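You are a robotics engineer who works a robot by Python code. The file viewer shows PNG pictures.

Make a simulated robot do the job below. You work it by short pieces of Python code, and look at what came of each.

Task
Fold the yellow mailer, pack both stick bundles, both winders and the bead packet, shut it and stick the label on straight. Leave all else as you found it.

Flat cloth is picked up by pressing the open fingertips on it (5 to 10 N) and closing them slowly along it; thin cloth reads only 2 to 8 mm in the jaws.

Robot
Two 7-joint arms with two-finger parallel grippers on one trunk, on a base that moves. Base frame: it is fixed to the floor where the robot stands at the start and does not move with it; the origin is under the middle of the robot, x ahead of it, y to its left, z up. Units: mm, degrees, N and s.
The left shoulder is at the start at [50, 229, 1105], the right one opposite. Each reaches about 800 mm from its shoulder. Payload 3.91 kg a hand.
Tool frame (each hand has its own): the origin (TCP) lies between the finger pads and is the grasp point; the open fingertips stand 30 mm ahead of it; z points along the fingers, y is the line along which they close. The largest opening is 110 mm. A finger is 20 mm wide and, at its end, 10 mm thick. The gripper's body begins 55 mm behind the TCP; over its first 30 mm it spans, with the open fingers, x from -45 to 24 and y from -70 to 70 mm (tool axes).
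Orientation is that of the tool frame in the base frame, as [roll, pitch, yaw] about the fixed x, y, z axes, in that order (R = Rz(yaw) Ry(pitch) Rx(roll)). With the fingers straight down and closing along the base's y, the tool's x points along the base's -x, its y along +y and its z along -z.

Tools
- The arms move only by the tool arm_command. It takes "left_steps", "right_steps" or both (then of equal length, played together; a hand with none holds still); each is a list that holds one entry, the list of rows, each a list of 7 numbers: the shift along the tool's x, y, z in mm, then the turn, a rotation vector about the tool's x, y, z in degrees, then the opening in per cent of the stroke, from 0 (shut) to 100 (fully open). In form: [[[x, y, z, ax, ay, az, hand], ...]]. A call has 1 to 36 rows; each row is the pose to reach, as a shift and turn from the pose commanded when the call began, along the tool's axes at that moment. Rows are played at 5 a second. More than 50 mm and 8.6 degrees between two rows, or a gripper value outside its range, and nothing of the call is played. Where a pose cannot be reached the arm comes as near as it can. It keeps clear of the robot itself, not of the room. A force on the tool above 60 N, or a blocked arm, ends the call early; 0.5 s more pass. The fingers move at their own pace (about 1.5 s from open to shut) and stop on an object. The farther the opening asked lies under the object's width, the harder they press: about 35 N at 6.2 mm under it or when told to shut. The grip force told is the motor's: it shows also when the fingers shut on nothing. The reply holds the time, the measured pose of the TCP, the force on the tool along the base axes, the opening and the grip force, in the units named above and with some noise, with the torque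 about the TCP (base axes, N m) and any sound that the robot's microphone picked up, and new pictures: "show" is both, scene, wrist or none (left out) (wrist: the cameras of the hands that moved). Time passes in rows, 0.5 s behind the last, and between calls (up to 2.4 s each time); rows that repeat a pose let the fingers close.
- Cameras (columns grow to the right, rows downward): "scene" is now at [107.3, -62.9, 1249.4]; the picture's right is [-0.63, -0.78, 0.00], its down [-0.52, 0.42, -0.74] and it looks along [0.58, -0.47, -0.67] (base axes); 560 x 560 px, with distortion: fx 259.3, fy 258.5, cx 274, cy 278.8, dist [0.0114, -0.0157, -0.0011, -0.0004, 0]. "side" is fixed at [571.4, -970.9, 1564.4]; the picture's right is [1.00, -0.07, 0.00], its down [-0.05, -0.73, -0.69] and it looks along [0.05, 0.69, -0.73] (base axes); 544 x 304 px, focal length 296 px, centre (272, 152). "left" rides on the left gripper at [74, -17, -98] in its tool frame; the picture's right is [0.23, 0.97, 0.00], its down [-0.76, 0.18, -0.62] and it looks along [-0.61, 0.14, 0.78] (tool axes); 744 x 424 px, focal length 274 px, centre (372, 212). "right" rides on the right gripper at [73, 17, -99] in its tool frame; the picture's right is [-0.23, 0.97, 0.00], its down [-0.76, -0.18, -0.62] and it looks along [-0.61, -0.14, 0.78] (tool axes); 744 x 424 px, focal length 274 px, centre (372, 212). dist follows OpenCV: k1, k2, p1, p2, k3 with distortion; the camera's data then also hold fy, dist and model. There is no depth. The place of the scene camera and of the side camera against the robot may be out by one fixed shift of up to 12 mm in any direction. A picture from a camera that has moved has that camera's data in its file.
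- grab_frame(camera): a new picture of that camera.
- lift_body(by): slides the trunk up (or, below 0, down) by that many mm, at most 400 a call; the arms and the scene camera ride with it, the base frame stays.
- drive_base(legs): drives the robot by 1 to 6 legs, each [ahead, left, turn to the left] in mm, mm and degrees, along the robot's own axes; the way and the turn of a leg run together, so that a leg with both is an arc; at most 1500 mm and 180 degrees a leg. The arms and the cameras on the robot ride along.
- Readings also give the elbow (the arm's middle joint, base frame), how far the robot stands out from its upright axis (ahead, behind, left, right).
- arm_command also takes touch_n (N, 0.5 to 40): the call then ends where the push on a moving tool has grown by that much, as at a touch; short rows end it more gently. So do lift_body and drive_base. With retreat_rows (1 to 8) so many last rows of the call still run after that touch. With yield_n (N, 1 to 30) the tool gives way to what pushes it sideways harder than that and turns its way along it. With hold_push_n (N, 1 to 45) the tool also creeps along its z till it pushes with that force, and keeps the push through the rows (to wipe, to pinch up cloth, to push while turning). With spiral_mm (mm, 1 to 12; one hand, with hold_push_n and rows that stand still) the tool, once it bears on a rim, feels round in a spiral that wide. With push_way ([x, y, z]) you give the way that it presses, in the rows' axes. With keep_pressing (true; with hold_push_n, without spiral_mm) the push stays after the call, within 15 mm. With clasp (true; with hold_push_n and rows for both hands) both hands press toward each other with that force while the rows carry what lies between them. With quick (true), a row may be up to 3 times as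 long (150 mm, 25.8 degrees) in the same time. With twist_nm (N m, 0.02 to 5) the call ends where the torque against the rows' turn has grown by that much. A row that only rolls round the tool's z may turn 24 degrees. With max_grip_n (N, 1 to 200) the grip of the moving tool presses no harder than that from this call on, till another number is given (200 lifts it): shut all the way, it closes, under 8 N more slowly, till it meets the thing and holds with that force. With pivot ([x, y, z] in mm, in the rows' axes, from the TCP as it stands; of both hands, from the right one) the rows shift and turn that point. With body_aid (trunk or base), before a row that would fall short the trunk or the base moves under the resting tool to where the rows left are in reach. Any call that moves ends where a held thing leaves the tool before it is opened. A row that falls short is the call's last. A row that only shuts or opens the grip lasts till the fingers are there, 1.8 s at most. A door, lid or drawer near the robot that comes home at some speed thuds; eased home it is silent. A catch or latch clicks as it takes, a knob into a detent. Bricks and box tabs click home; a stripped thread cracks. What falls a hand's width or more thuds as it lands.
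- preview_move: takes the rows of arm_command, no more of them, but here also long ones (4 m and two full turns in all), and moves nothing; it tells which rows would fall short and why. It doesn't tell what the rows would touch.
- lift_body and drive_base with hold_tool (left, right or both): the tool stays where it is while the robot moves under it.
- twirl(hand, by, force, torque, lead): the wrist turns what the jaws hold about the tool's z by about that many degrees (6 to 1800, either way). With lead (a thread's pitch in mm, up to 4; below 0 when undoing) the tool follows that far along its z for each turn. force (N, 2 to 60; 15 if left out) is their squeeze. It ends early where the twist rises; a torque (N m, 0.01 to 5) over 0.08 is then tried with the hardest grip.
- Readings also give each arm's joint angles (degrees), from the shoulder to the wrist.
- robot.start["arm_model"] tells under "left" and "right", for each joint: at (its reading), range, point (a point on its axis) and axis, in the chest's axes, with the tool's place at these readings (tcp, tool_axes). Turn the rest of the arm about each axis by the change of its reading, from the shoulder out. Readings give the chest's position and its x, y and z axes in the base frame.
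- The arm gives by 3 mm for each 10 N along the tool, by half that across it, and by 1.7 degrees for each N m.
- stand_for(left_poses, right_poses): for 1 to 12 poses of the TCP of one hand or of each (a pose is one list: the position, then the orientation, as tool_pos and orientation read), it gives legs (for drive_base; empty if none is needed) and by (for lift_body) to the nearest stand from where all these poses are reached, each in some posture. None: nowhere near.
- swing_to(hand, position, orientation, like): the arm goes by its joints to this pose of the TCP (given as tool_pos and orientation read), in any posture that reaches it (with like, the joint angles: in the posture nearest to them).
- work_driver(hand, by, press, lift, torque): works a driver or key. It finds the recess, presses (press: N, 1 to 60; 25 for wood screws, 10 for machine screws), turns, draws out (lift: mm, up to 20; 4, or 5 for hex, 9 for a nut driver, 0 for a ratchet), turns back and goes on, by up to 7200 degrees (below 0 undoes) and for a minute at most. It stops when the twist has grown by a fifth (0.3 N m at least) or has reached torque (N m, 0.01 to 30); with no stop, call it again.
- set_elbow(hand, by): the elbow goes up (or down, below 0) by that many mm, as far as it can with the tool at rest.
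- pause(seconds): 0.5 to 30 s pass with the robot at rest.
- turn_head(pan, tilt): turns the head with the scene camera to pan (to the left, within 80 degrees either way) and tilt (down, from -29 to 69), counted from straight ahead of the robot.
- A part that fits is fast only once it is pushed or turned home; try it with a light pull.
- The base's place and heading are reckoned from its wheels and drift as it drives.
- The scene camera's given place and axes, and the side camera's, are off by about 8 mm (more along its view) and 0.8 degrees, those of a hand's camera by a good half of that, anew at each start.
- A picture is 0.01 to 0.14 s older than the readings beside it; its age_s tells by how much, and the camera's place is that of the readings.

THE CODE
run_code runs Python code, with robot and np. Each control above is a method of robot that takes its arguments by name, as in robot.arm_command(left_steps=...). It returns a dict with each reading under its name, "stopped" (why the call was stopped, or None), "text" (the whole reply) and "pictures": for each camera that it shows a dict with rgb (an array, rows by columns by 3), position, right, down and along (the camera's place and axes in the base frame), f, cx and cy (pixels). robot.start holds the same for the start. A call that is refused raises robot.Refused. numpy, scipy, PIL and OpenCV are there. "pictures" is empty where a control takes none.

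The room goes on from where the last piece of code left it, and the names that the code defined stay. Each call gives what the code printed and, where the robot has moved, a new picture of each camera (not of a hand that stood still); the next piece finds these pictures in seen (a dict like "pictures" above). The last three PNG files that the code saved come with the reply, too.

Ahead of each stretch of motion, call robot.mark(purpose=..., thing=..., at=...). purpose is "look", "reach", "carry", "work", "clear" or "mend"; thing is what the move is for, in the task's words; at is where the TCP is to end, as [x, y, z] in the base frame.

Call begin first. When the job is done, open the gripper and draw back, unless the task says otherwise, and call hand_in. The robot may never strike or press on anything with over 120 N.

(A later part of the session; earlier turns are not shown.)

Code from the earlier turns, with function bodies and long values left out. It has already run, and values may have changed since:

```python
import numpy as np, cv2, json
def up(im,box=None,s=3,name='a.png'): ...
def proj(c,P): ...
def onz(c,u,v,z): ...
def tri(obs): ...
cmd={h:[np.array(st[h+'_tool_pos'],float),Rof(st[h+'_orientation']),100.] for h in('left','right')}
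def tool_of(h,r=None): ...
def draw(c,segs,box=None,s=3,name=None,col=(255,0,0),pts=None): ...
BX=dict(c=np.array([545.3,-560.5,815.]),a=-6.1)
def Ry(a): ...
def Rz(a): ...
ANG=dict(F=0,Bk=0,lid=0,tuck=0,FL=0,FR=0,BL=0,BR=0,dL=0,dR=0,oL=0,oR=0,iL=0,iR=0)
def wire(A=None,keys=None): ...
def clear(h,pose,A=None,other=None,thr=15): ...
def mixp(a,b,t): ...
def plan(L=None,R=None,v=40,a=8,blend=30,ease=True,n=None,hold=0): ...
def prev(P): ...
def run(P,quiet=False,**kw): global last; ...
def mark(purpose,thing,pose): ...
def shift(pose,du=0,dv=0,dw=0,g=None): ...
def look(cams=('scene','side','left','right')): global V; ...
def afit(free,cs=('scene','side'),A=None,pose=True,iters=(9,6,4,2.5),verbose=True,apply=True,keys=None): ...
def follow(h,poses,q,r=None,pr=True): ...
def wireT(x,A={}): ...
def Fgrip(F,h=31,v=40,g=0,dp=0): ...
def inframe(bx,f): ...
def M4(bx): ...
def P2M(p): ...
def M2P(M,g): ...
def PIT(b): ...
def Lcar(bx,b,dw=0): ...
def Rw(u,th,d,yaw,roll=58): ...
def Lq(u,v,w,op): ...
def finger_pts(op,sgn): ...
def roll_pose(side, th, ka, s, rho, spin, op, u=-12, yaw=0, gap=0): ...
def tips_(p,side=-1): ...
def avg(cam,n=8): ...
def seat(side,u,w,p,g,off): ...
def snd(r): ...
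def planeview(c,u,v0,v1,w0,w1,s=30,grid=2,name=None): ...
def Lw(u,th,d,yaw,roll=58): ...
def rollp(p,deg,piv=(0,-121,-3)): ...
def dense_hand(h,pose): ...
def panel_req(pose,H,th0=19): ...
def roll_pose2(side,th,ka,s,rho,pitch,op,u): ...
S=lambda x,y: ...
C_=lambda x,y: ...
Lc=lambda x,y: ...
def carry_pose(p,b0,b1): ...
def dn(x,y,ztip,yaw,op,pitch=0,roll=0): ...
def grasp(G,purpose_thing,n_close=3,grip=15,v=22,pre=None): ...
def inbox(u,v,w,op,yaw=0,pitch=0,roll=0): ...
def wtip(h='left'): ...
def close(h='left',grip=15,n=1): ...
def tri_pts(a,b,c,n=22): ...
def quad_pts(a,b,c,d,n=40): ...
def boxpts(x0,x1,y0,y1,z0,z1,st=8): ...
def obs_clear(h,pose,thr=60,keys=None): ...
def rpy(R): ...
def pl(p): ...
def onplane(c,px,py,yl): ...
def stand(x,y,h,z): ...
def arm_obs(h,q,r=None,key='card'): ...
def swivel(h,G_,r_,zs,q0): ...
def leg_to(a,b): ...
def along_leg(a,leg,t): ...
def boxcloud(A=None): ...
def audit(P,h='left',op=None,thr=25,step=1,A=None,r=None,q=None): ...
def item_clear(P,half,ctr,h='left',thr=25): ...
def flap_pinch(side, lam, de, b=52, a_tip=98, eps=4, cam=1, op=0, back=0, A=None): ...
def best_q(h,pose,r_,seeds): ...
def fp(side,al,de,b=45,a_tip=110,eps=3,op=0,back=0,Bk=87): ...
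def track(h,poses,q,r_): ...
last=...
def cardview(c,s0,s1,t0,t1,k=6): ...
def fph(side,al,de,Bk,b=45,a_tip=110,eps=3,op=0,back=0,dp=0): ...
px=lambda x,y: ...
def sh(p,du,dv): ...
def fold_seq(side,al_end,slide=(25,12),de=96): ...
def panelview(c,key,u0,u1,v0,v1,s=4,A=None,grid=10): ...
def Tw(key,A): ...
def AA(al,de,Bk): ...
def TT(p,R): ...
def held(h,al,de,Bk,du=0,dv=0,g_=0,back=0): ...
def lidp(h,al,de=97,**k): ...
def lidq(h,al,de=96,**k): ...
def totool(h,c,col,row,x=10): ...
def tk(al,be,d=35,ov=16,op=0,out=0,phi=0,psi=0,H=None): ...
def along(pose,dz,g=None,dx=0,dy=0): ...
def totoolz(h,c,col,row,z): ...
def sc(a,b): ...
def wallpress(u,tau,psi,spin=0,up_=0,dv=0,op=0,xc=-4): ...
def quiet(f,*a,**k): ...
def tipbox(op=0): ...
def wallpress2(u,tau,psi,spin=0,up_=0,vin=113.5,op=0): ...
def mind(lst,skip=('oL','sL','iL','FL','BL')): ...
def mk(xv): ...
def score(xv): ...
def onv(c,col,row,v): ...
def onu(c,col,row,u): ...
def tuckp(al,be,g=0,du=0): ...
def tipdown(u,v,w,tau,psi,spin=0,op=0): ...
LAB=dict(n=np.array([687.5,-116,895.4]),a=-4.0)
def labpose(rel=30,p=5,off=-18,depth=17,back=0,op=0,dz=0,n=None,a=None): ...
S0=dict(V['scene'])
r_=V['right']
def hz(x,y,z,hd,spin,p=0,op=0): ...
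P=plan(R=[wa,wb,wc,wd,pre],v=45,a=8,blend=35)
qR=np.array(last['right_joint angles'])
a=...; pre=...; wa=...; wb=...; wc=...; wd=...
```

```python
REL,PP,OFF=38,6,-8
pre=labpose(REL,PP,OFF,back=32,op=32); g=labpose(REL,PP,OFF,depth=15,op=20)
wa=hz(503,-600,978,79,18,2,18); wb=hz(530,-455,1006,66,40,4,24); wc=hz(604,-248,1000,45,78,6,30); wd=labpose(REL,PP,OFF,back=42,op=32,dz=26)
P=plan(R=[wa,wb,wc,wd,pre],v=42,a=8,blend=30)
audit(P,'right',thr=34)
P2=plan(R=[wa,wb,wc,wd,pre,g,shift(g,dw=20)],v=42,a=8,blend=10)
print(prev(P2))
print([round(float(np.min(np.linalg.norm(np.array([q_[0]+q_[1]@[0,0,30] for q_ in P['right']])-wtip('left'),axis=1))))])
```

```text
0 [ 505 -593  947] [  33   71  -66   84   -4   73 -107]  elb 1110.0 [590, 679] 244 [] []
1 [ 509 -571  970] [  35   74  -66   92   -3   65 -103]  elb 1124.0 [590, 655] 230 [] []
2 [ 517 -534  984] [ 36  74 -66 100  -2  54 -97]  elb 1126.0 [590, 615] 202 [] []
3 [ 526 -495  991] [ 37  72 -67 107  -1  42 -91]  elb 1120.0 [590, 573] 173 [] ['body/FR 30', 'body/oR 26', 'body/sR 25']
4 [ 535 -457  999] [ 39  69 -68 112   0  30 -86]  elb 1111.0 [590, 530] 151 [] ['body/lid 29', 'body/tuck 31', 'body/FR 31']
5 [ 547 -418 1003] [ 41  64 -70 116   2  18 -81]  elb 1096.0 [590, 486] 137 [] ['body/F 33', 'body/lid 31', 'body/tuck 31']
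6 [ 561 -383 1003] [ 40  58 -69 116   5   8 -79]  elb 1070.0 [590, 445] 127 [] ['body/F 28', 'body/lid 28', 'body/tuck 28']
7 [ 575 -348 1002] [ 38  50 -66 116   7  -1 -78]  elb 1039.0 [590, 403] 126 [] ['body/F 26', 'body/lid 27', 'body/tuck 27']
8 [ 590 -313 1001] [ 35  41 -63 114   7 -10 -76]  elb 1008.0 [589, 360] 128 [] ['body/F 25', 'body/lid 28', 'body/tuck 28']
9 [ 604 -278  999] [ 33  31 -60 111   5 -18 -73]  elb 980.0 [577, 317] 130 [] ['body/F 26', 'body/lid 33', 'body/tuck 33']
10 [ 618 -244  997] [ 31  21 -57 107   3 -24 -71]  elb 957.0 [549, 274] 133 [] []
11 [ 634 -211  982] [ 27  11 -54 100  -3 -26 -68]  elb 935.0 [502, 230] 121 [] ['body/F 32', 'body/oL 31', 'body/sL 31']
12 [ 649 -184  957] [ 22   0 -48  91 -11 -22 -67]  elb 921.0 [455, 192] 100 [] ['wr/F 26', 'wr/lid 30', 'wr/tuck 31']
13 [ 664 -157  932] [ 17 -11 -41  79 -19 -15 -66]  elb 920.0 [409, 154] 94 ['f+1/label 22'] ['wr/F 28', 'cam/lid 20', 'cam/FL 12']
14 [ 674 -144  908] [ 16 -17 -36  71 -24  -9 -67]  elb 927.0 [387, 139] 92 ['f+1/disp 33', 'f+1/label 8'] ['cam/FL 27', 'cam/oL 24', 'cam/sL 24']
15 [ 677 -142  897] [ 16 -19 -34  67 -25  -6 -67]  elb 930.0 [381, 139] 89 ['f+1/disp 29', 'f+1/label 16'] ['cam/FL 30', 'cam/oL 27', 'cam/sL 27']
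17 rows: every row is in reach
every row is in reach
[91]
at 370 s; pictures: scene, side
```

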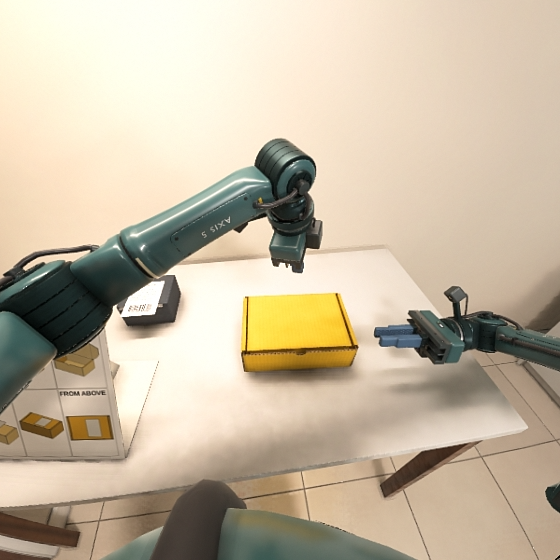

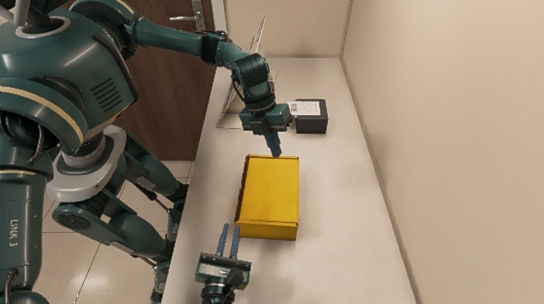

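```python
pre=labpose(REL,PP,OFF,back=36,op=32)
wa=hz(498,-600,978,79,16,2,18); wb=hz(508,-450,1003,66,34,4,24); wc=hz(590,-228,1000,44,76,6,30); wd=labpose(REL,PP,OFF+8,back=40,op=32,dz=34)
P=plan(R=[wa,wb,wc,wd,pre],v=40,a=8,blend=24)
audit(P,'right',thr=30)
pl,Rl=tool_of('left')[:2]
Lpts=np.array([pl+Rl@[x,y,z] for x in (-10,10) for y in (-15,15) for z in range(-55,31,10)]+[pl+Rl@[x,y,-55] for x in (-45,0,24) for y in (-70,-35,0,35,70)])
Rloc=np.array([[73,17,-99],[0,0,30],[0,70,-70],[0,-70,-70],[24,0,-70]])
print([int(np.min(np.linalg.norm((q_[0]+Rloc@q_[1].T)[:,None]-Lpts[None],axis=2))) for q_ in P['right']])
print(prev(P))
```

```text
0 [ 503 -593  947] [  33   71  -66   84   -4   73 -108]  elb 1110.0 [590, 679] 245 [] []
1 [ 504 -573  970] [  34   75  -65   92   -3   65 -105]  elb 1126.0 [590, 657] 233 [] []
2 [ 507 -538  982] [  34   76  -66  101   -1   54 -102]  elb 1130.0 [590, 620] 206 [] []
3 [ 512 -500  989] [ 35  74 -66 108   0  43 -98]  elb 1125.0 [590, 580] 179 [] []
4 [ 516 -462  995] [ 35  72 -67 114   1  32 -95]  elb 1116.0 [590, 539] 158 [] ['body/lid 28', 'body/tuck 28', 'body/dR 29']
5 [ 521 -425 1000] [ 37  68 -68 119   3  20 -92]  elb 1101.0 [590, 499] 147 [] []
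6 [ 534 -389 1001] [ 36  61 -67 120   6  10 -90]  elb 1074.0 [590, 458] 135 [] ['body/F 28']
7 [ 549 -355 1001] [ 34  53 -64 120   7   1 -88]  elb 1041.0 [590, 417] 134 [] ['body/F 26']
8 [ 564 -320 1000] [ 31  44 -61 118   8  -8 -86]  elb 1007.0 [590, 376] 135 [] ['body/F 26']
9 [ 578 -286  999] [ 29  34 -58 116   7 -16 -84]  elb 976.0 [584, 334] 137 [] ['body/F 28']
10 [ 593 -252  998] [ 27  24 -56 112   4 -23 -81]  elb 951.0 [563, 291] 141 [] []
11 [ 607 -218  996] [ 25  14 -53 107   1 -28 -79]  elb 933.0 [520, 249] 143 [] []
12 [ 626 -190  981] [ 22   4 -50  99  -5 -27 -76]  elb 921.0 [474, 209] 128 [] []
13 [ 647 -166  958] [ 18  -6 -45  89 -11 -21 -74]  elb 917.0 [432, 173] 109 [] []
14 [ 667 -144  934] [ 16 -16 -38  77 -17 -14 -73]  elb 925.0 [393, 140] 103 ['f+1/label 19'] ['cam/FL 25', 'cam/oL 22', 'cam/sL 22']
15 [ 673 -142  909] [ 15 -19 -34  70 -19  -8 -73]  elb 928.0 [384, 137] 94 ['f+1/label 9'] ['cam/FL 29', 'cam/oL 26', 'cam/sL 26']
16 [ 674 -144  897] [ 15 -19 -33  68 -19  -6 -73]  elb 928.0 [384, 141] 90 ['f+1/label 17'] ['cam/FL 27', 'cam/oL 24', 'cam/sL 25']
[179, 155, 126, 104, 93, 91, 73, 64, 50, 56, 68, 86, 123, 165, 202, 220, 226]
17 rows: every row is in reach
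every row is in reach
at 370 s; pictures: scene, side
```

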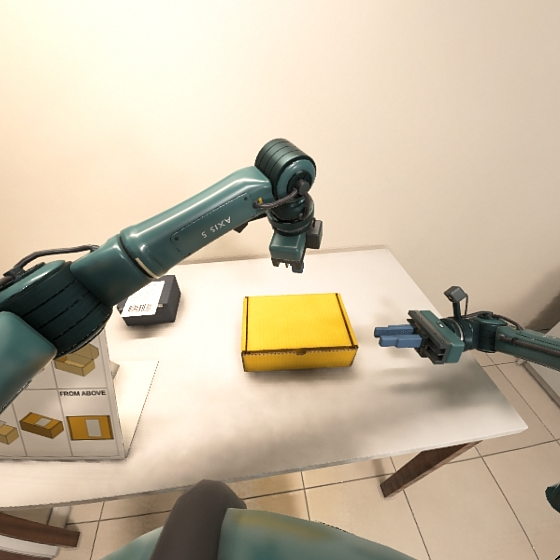

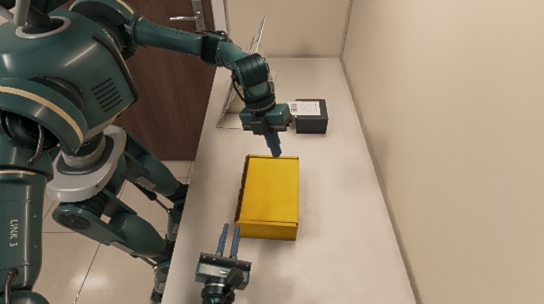

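```python
pre=labpose(REL,PP,OFF+2,back=40,op=32)
wa=hz(496,-600,978,79,16,2,18); wb=hz(500,-450,1001,66,34,4,24); wc=hz(582,-228,999,44,76,6,30); wd=labpose(REL,PP,OFF+8,back=45,op=32,dz=36)
P=plan(R=[wa,wb,wc,wd,pre],v=40,a=8,blend=24)
audit(P,'right',thr=26)
print([int(np.min(np.linalg.norm((q_[0]+Rloc@q_[1].T)[:,None]-Lpts[None],axis=2))) for q_ in P['right']])
mark('reach','label',pre)
r=run(P); snd(r)
look(['scene','side','right','left'])
up(V['right']['rgb'],box=(200,0,560,280),s=4,name='a.png')
up(V['side']['rgb'],box=(220,70,350,180),s=8,name='c.png')
```

```text
0 [ 503 -593  946] [  33   71  -66   84   -4   73 -108]  elb 1111.0 [590, 680] 245 [] []
1 [ 502 -573  969] [  34   75  -65   92   -3   65 -106]  elb 1127.0 [590, 658] 233 [] []
2 [ 504 -538  982] [  34   76  -66  101   -1   54 -102]  elb 1132.0 [590, 620] 207 [] []
3 [ 507 -500  988] [ 34  75 -66 109   1  43 -99]  elb 1127.0 [590, 580] 180 [] []
4 [ 509 -462  993] [ 34  73 -67 115   2  31 -96]  elb 1118.0 [590, 540] 160 [] ['body/oR 26', 'body/sR 26', 'body/iR 26']
5 [ 514 -424  998] [ 35  68 -67 120   4  19 -94]  elb 1101.0 [590, 500] 149 [] []
6 [ 527 -389  999] [ 34  61 -66 121   7   9 -92]  elb 1072.0 [590, 459] 138 [] []
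7 [ 541 -354  999] [ 31  53 -63 121   9   0 -90]  elb 1038.0 [590, 418] 137 [] []
8 [ 556 -320  999] [ 29  44 -60 120   9  -9 -88]  elb 1002.0 [590, 377] 138 [] []
9 [ 570 -286  998] [ 27  34 -57 117   7 -17 -86]  elb 970.0 [585, 335] 141 [] []
10 [ 585 -252  997] [ 25  24 -55 113   5 -24 -84]  elb 945.0 [563, 293] 144 [] []
11 [ 600 -218  995] [ 23  13 -52 109   1 -29 -81]  elb 927.0 [520, 250] 147 [] []
12 [ 620 -190  980] [ 20   3 -49 100  -4 -27 -78]  elb 917.0 [474, 211] 131 [] []
13 [ 642 -167  959] [ 17  -6 -44  90 -10 -22 -76]  elb 915.0 [433, 174] 112 [] []
14 [ 663 -146  935] [ 15 -16 -37  78 -16 -14 -75]  elb 923.0 [394, 142] 105 ['f+1/label 22'] ['cam/FL 23', 'cam/oL 20', 'cam/sL 19']
15 [ 670 -143  909] [ 14 -19 -34  71 -17  -9 -75]  elb 927.0 [386, 138] 95 ['f+1/label 12'] ['cam/oL 24', 'cam/sL 25', 'body/table 24']
16 [ 671 -144  898] [ 14 -19 -33  69 -18  -6 -76]  elb 927.0 [385, 141] 91 ['f+1/label 18'] ['cam/oL 24', 'cam/sL 24', 'body/table 12']
[180, 156, 129, 108, 100, 95, 77, 63, 58, 64, 69, 86, 123, 164, 201, 219, 226]
t 375.0 stopped: None
  | right joints allow a turn about the tool's z of: [0.0, -230.0]
  left box [ 10.5  10.8 236.6] err [-1.3  0.8  0.1] 0.3 F [-1.2  0.  -0.1] T [ 0.   -0.02  0.03] op 0.0 gf 27.3 
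  right box [ -0.1 311.8  75.9] err [ 0.8  1.1 -1.5] 0.4 F [ 0.5 -0.7  1. ] T [-0.04  0.01  0.  ] op 31.6 gf 0.0 q [ 25.  -9. -52.  68. -60. -16. -11.]
SOUND: []
at 375 s; pictures: scene, right, side, a.png, c.png
```

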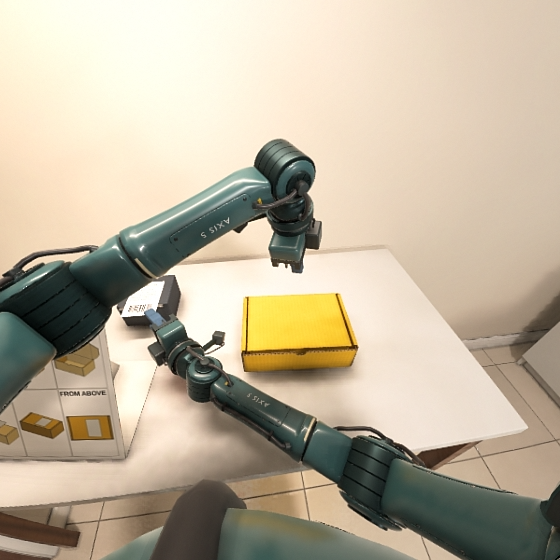

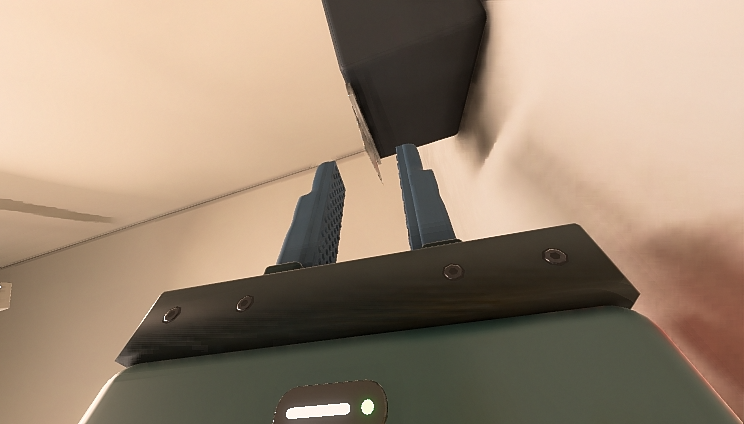

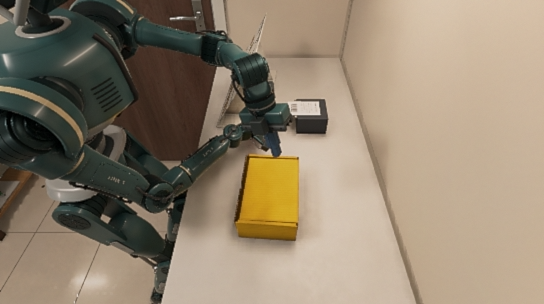

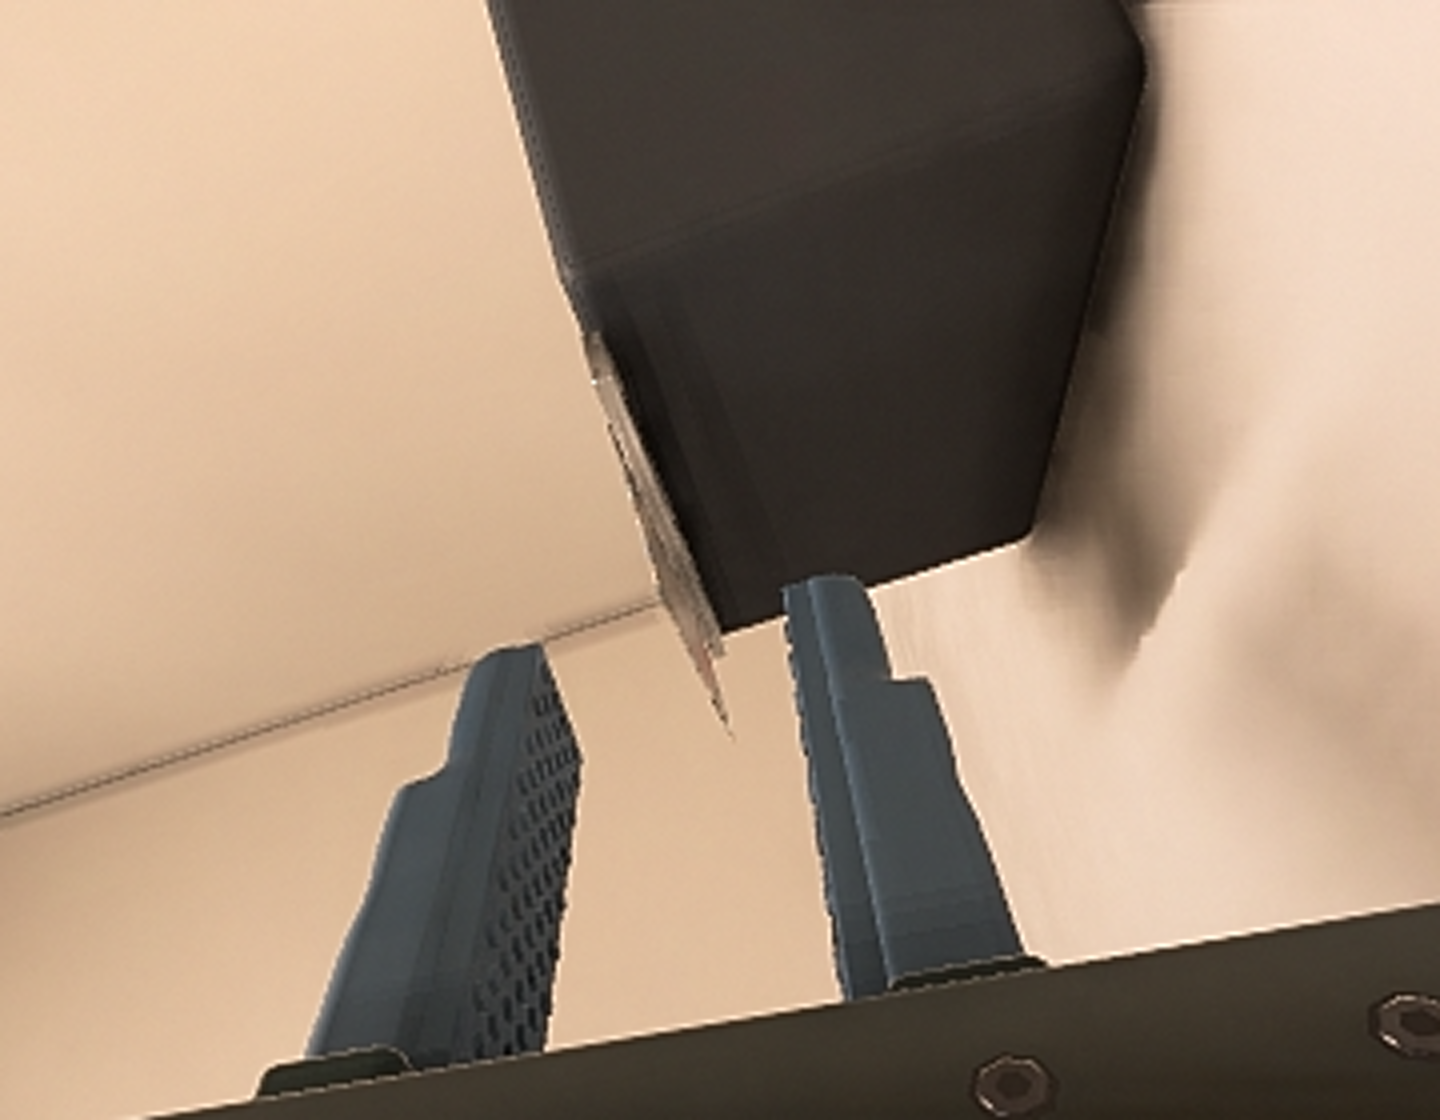

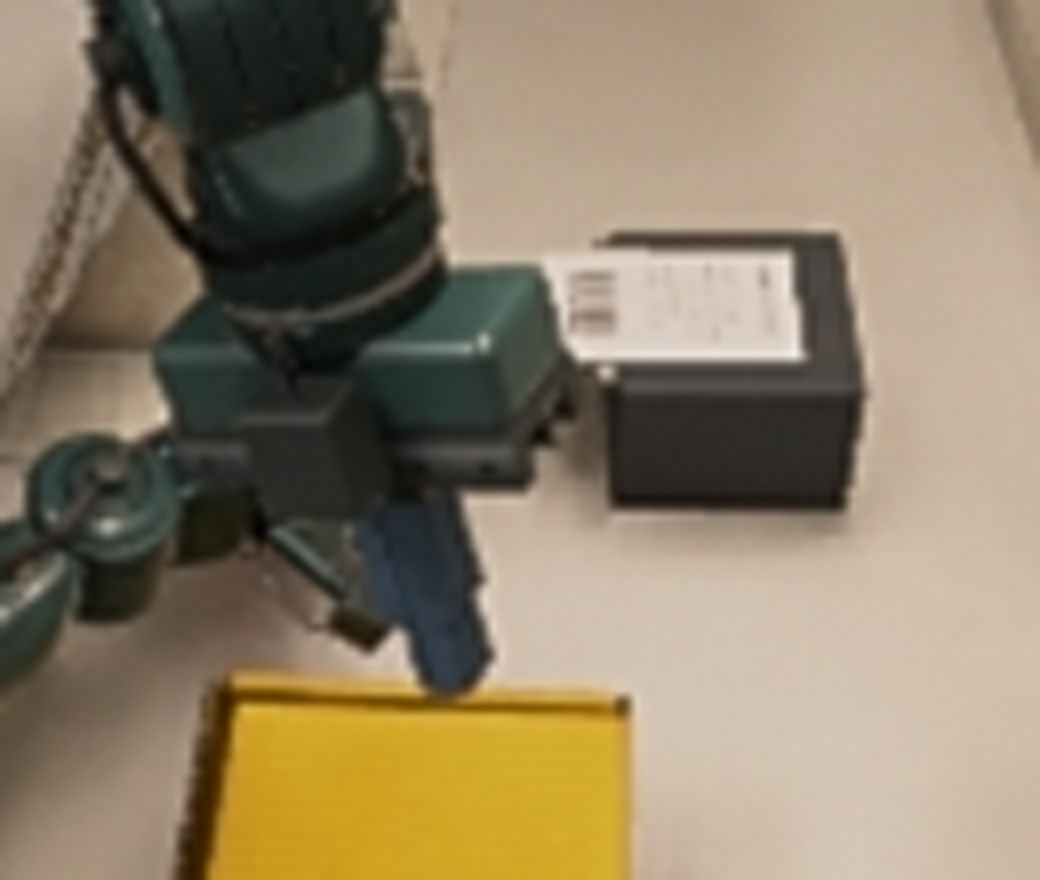

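```python
r2=V['right']
up(r2['rgb'],box=(335,70,400,195),s=9,name='a.png')
print('cam',np.round(r2['position'],1))
print('FL',tri([(r2,383.3,185),(r_,424.5,28.75),(S0,121.0,317.0)]), tri([(r2,383.3,185),(S0,121.0,317.0)]))
print('FR',tri([(r2,351.8,106.3),(r_,432.5,30.5),(S0,154.9,314.2)]))
print('rod R',tri([(r2,349,84),(r_,330+481/4,90/4),(S0,162.5,305.5)]))
print('rod L',tri([(r2,380,163.5),(S0,119.5,309)]))
print('disp FL bottom',onz(r2,200+1030/4,538/4,820.5),'FR bottom',onz(r2,200+1143/4,60/4,820.5))
for P_ in ([683.2,-152,894],[690.4,-75.5,894],[683.2,-152,897],[690.4,-75.5,897]): print(P_,proj(r2,np.array(P_)))
print(wtip('right'), last['right_elbow'])
up(V['scene']['rgb'],box=(100,270,240,380),s=9,name='b.png')
```

```text
cam [ 601.  -278.4  881.5]
FL (array([689.38, -76.14, 893.12]), [1.2, 1.4, 0.7]) (array([688.05, -76.69, 893.75]), [0.1, 0.1])
FR (array([ 687.73, -156.77,  893.63]), [11.9, 5.4, 7.5])
rod R (array([ 711.99, -163.92,  891.32]), [1.0, 1.7, 1.7])
rod L (array([713.76, -66.73, 893.02]), [1.2, 1.2])
disp FL bottom [723.4  -55.12 820.5 ] FR bottom [ 715.74 -171.46  820.5 ]
[683.2, -152, 894] [[362.48 141.72]]
[690.4, -75.5, 894] [[382.68 183.15]]
[683.2, -152, 897] [[357.17 143.44]]
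[690.4, -75.5, 897] [[379.12 184.22]]
[ 671.8 -143.3  896.3] [293.3, -494.4, 933.4]
at 375 s; pictures: a.png, b.png
```

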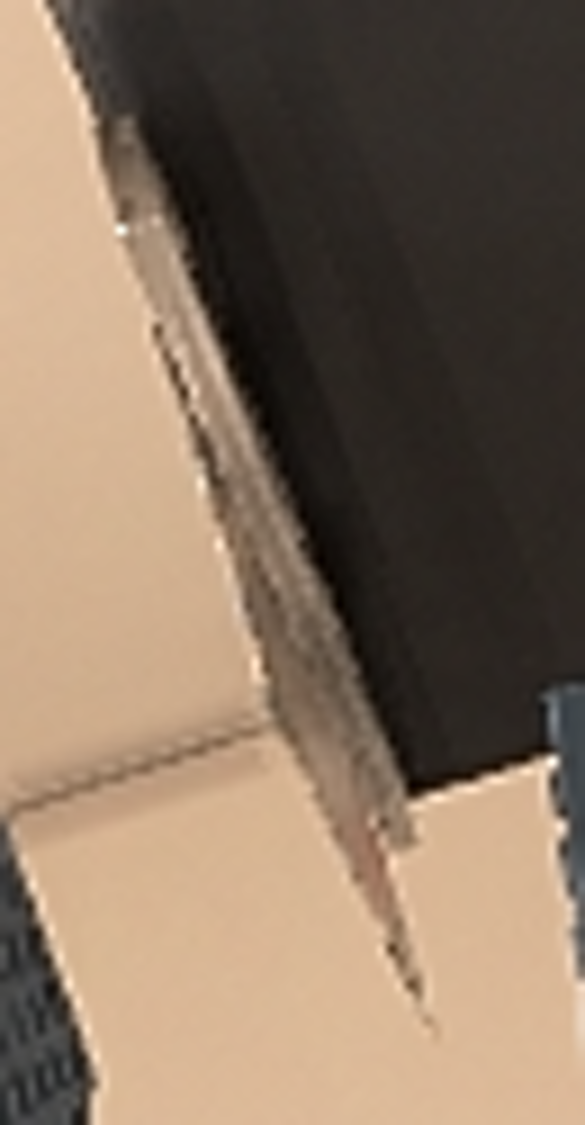

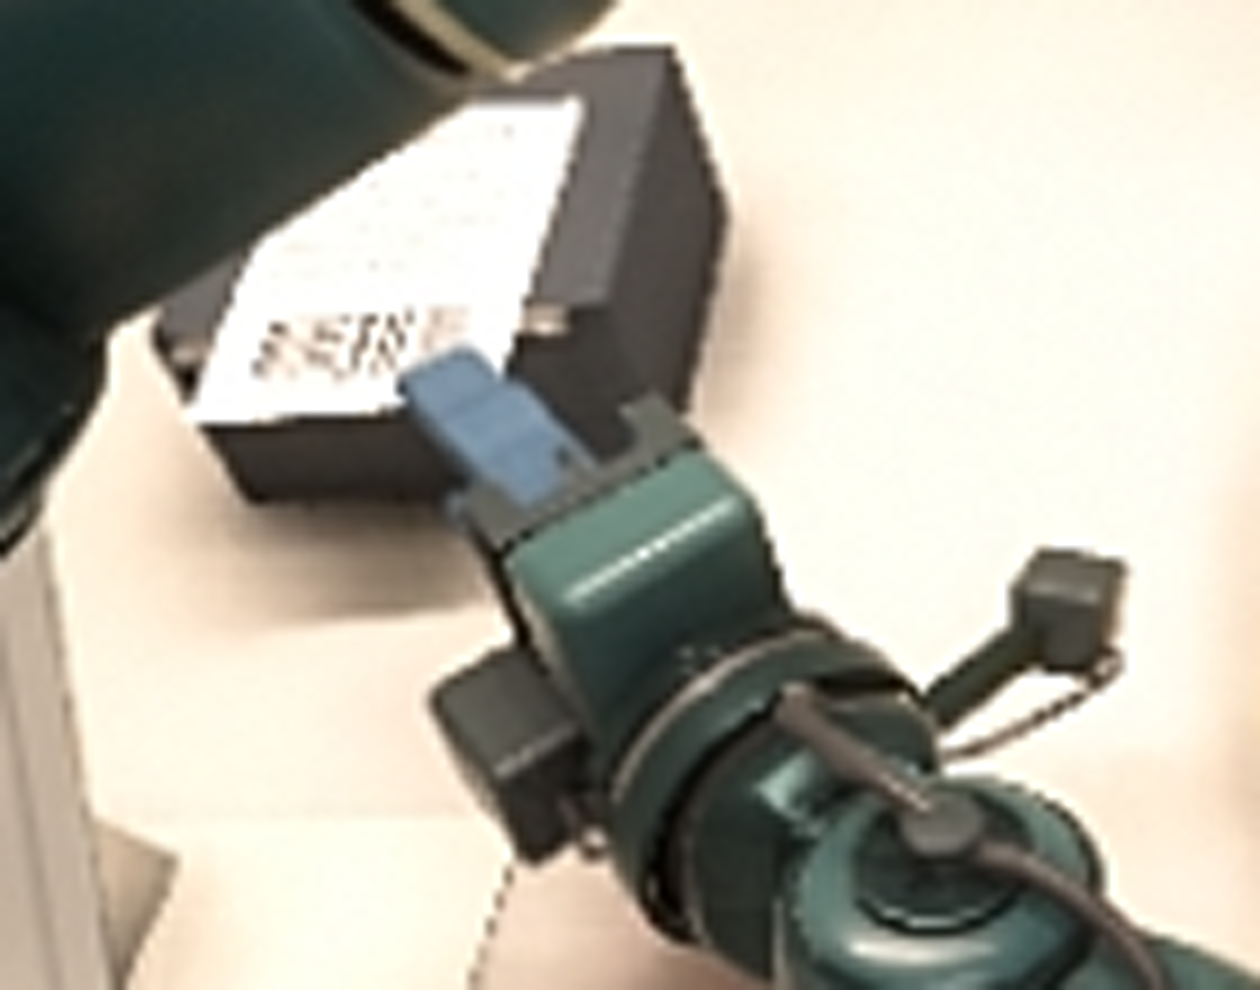

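```python
LAB['n']=np.array([685.3,-114.7,894.6]); LAB['a']=-4.2
g=labpose(REL,PP,-6,depth=14,op=14,dz=0.8)
md=labpose(REL,PP,-6,depth=14,op=22,dz=0.3,back=14)
P=plan(R=[md,g],v=14,a=5,blend=6,hold=1)
print(prev(P))
mark('reach','label',g)
r=run(P); snd(r)
print(wtip('right'))
look(['scene','right'])
up(V['right']['rgb'],box=(280,60,460,260),s=5,name='a.png')
up(V['scene']['rgb'],box=(100,270,240,380),s=9,name='b.png')
```

```text
5 rows: every row is in reach
every row is in reach
t 376.0 stopped: None
  | right joints allow a turn about the tool's z of: [10.0, -230.0]
  left box [ 10.7  10.7 236.4] err [-1.1  0.7 -0.1] 0.3 F [ 0.  -0.2 -0.1] T [-0.02 -0.    0.  ] op 0.0 gf 27.4 
  right box [ 22.9 338.4  73.7] err [-0.6  1.1 -1.5] 0.3 F [-0.5  0.  -0.2] T [-0.01 -0.05 -0.03] op 14.1 gf 0.1 q [ 30. -14. -52.  56. -73. -15.   3.]
SOUND: []
[ 698.5 -120.6  893.9]
at 376 s; pictures: scene, right, side, a.png, b.png
```

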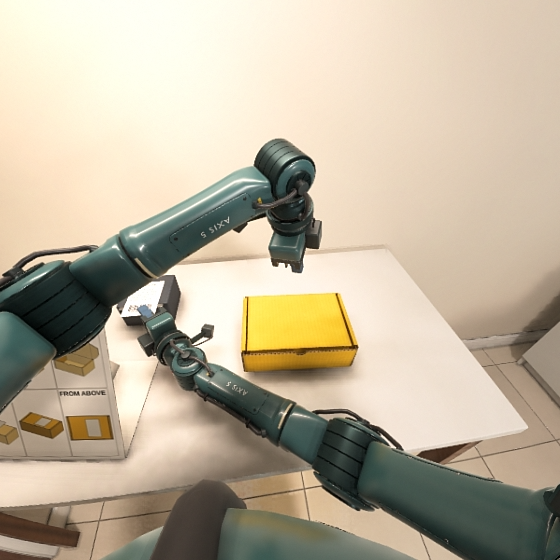

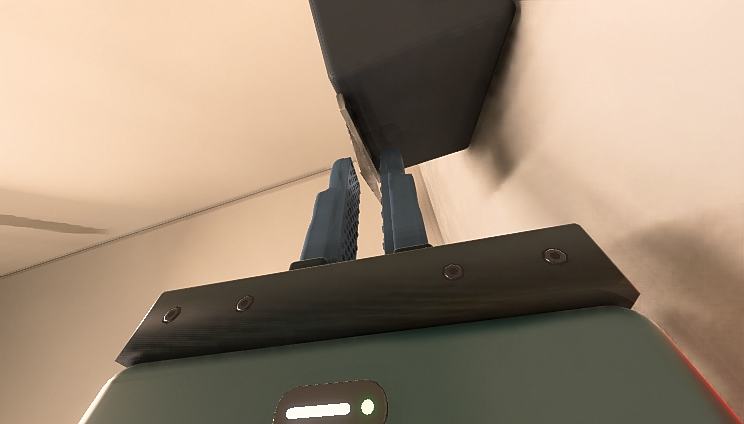

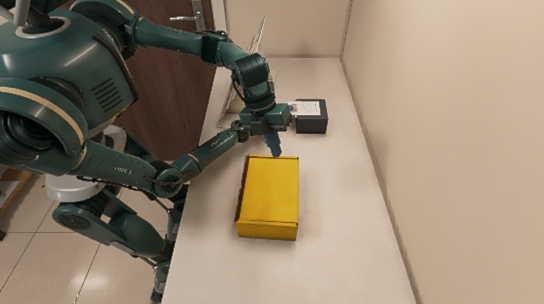

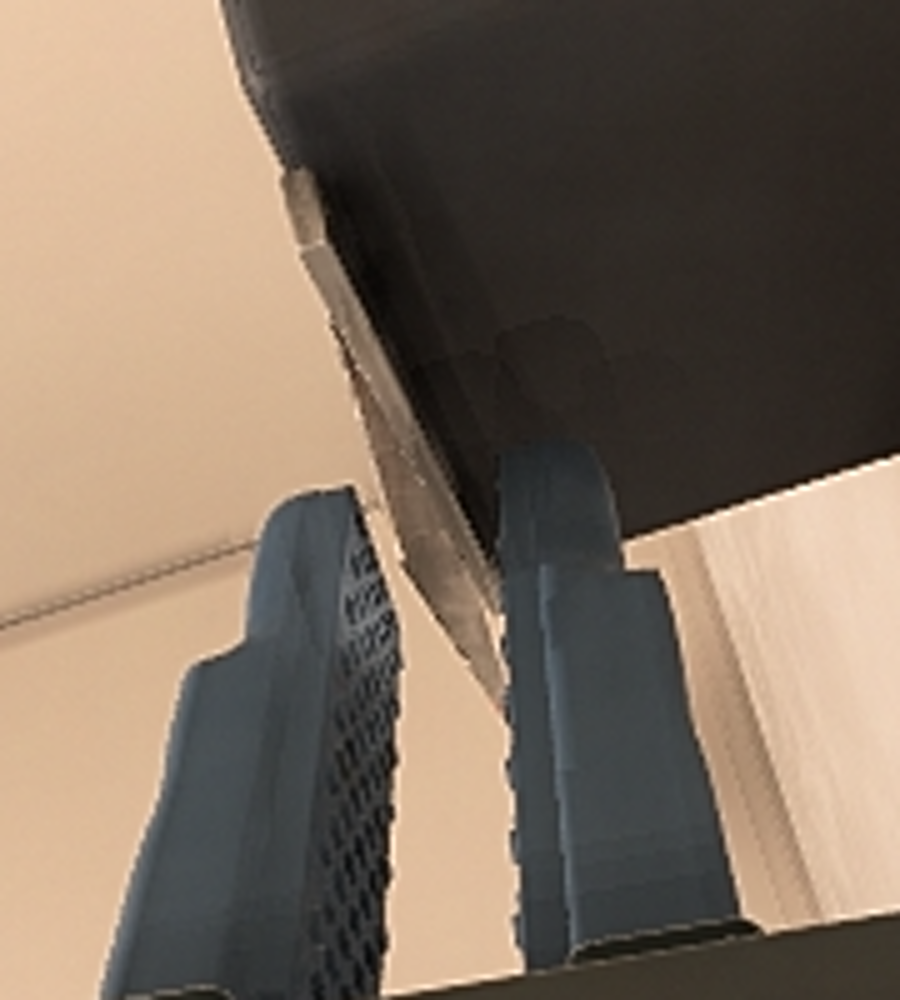

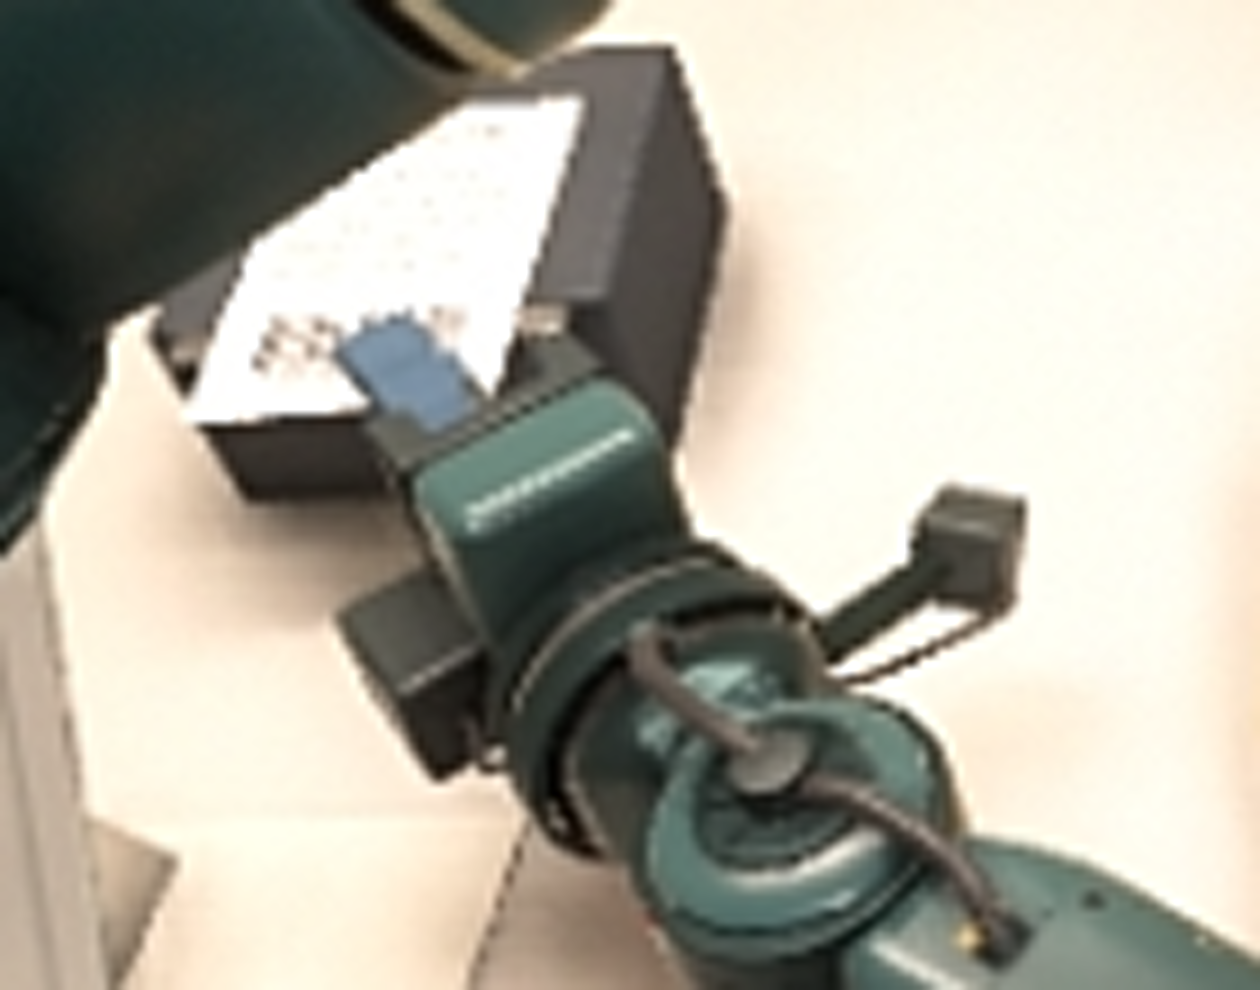

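```python
mark('reach','label',g)
r=close('right',25)
look(['scene','right','side'])
up(V['right']['rgb'],box=(280,60,460,260),s=5,name='a.png')
up(V['scene']['rgb'],box=(100,270,240,380),s=9,name='b.png')
PICK=[x.copy() for x in tool_of('right')[:2]]
```

```text
t 377.0 stopped: None
  | left_mean force: [0.06, -0.02, -0.1]
  | right_mean force: [-0.06, -0.27, 2.22]
  | right joints allow a turn about the tool's z of: [10.0, -230.0]
  left box [ 10.3  10.5 236.6] err [-1.4  0.5  0.1] 0.4 F [ 0.5  1.  -0.1] T [-0.01 -0.02  0.  ] op 0.0 gf 27.2 
  right box [ 21.5 338.4  77. ] err [-1.9  1.1  1.8] 0.8 F [0.8 0.4 4.3] T [ 0.05 -0.2  -0.09] op 0.0 gf 35.1 q [ 30. -14. -52.  56. -75. -15.   4.]
SOUND: []
at 377 s; pictures: scene, right, side, a.png, b.png
```

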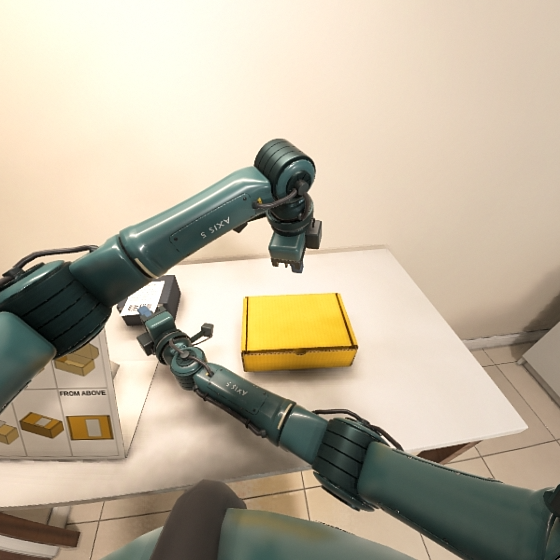

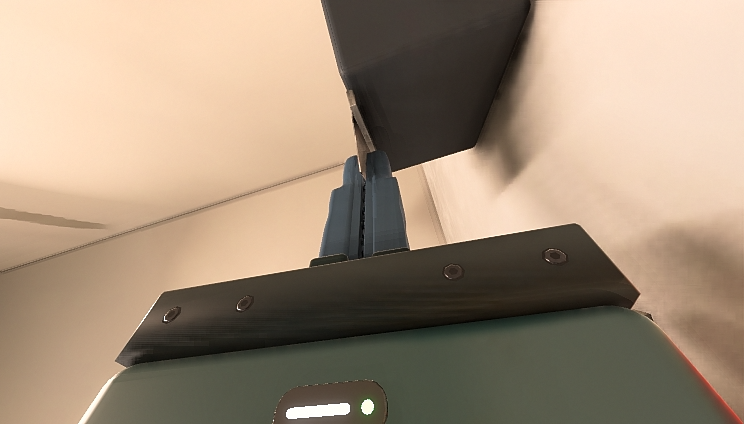

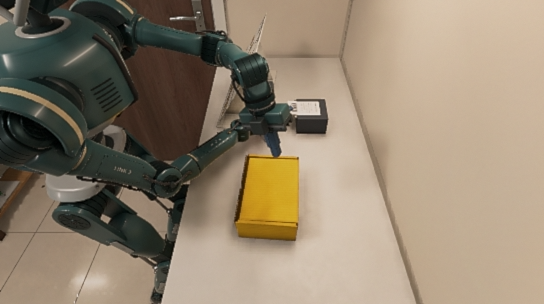

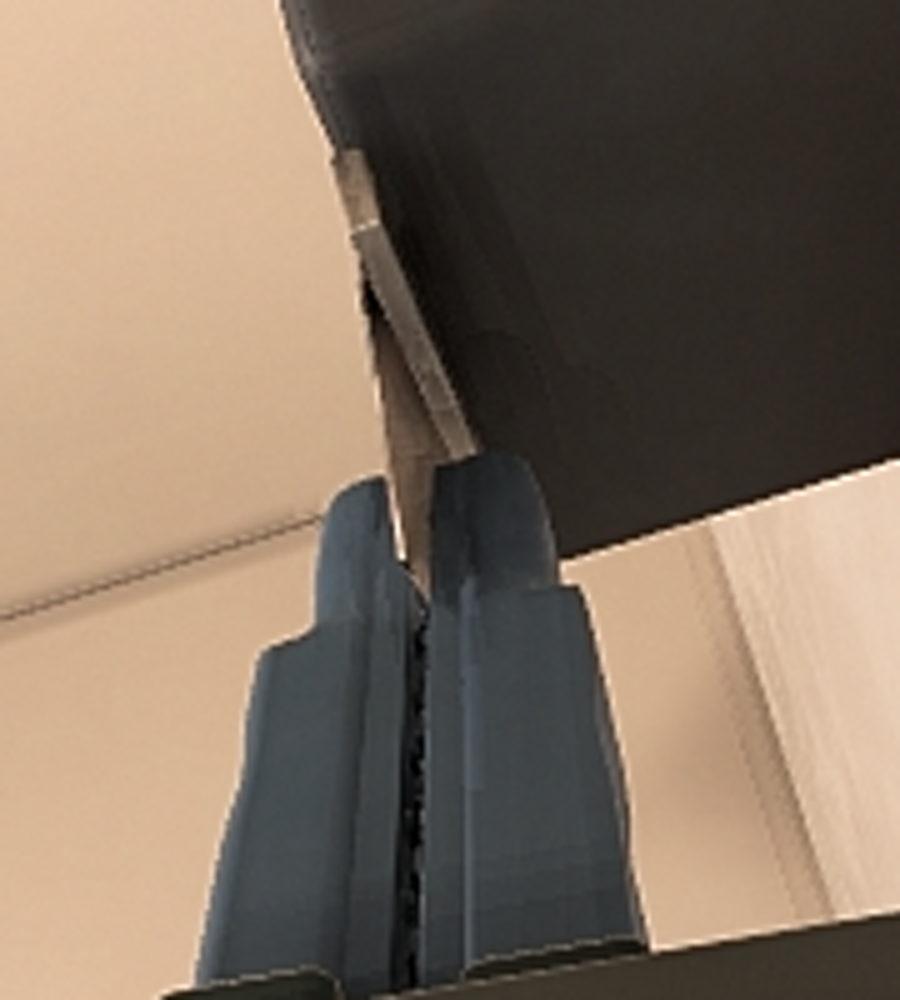

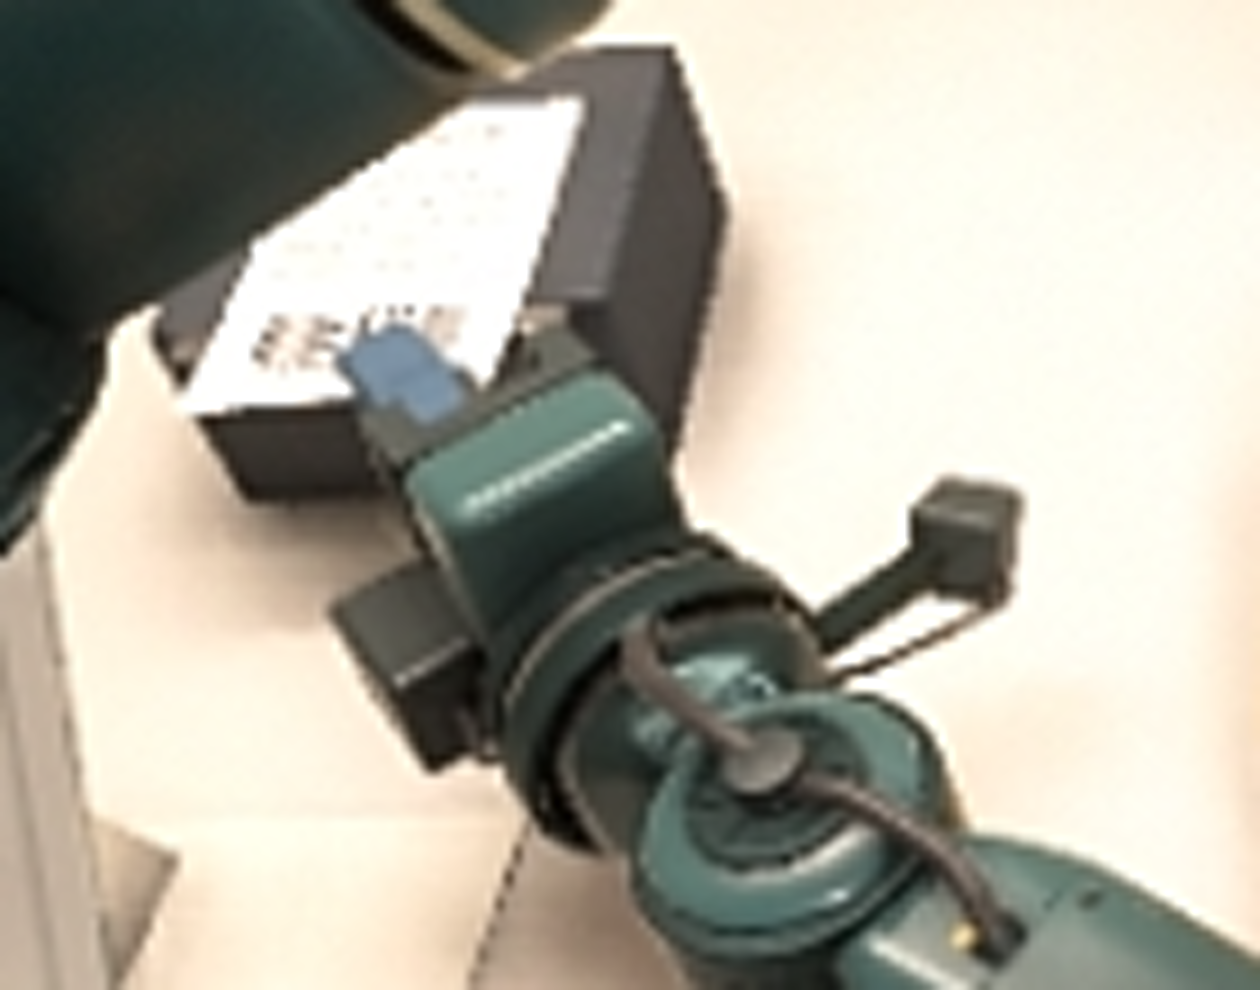

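```python
cr=cmd['right']; 
g1=[cr[0]+np.array([-4,0,32]),cr[1],0]
mark('carry','label',g1)
r=run(plan(R=[g1],v=6,a=5,ease=False),touch_n=16); snd(r)
look(['scene','right','side'])
up(V['right']['rgb'],box=(260,0,500,260),s=4,name='a.png')
up(V['scene']['rgb'],box=(90,250,240,380),s=8,name='b.png')
up(V['side']['rgb'],box=(250,70,350,150),s=10,name='c.png')
```

```text
t 378.7 stopped: None
  | right joints allow a turn about the tool's z of: [20.0, -230.0]
  left box [ 10.6  10.6 236.5] err [-1.1  0.6 -0. ] 0.3 F [0. 0. 0.] T [-0.01  0.01 -0.01] op 0.0 gf 27.6 
  right box [ 19.9 336.  105.1] err [ 0.4 -0.6 -2.1] 0.3 F [-1.4  0.1  0. ] T [-0.02  0.01  0.02] op 0.0 gf 35.4 q [ 33. -11. -56.  63. -53. -20. -12.]
SOUND: []
at 379 s; pictures: scene, right, side, a.png, b.png, c.png
```

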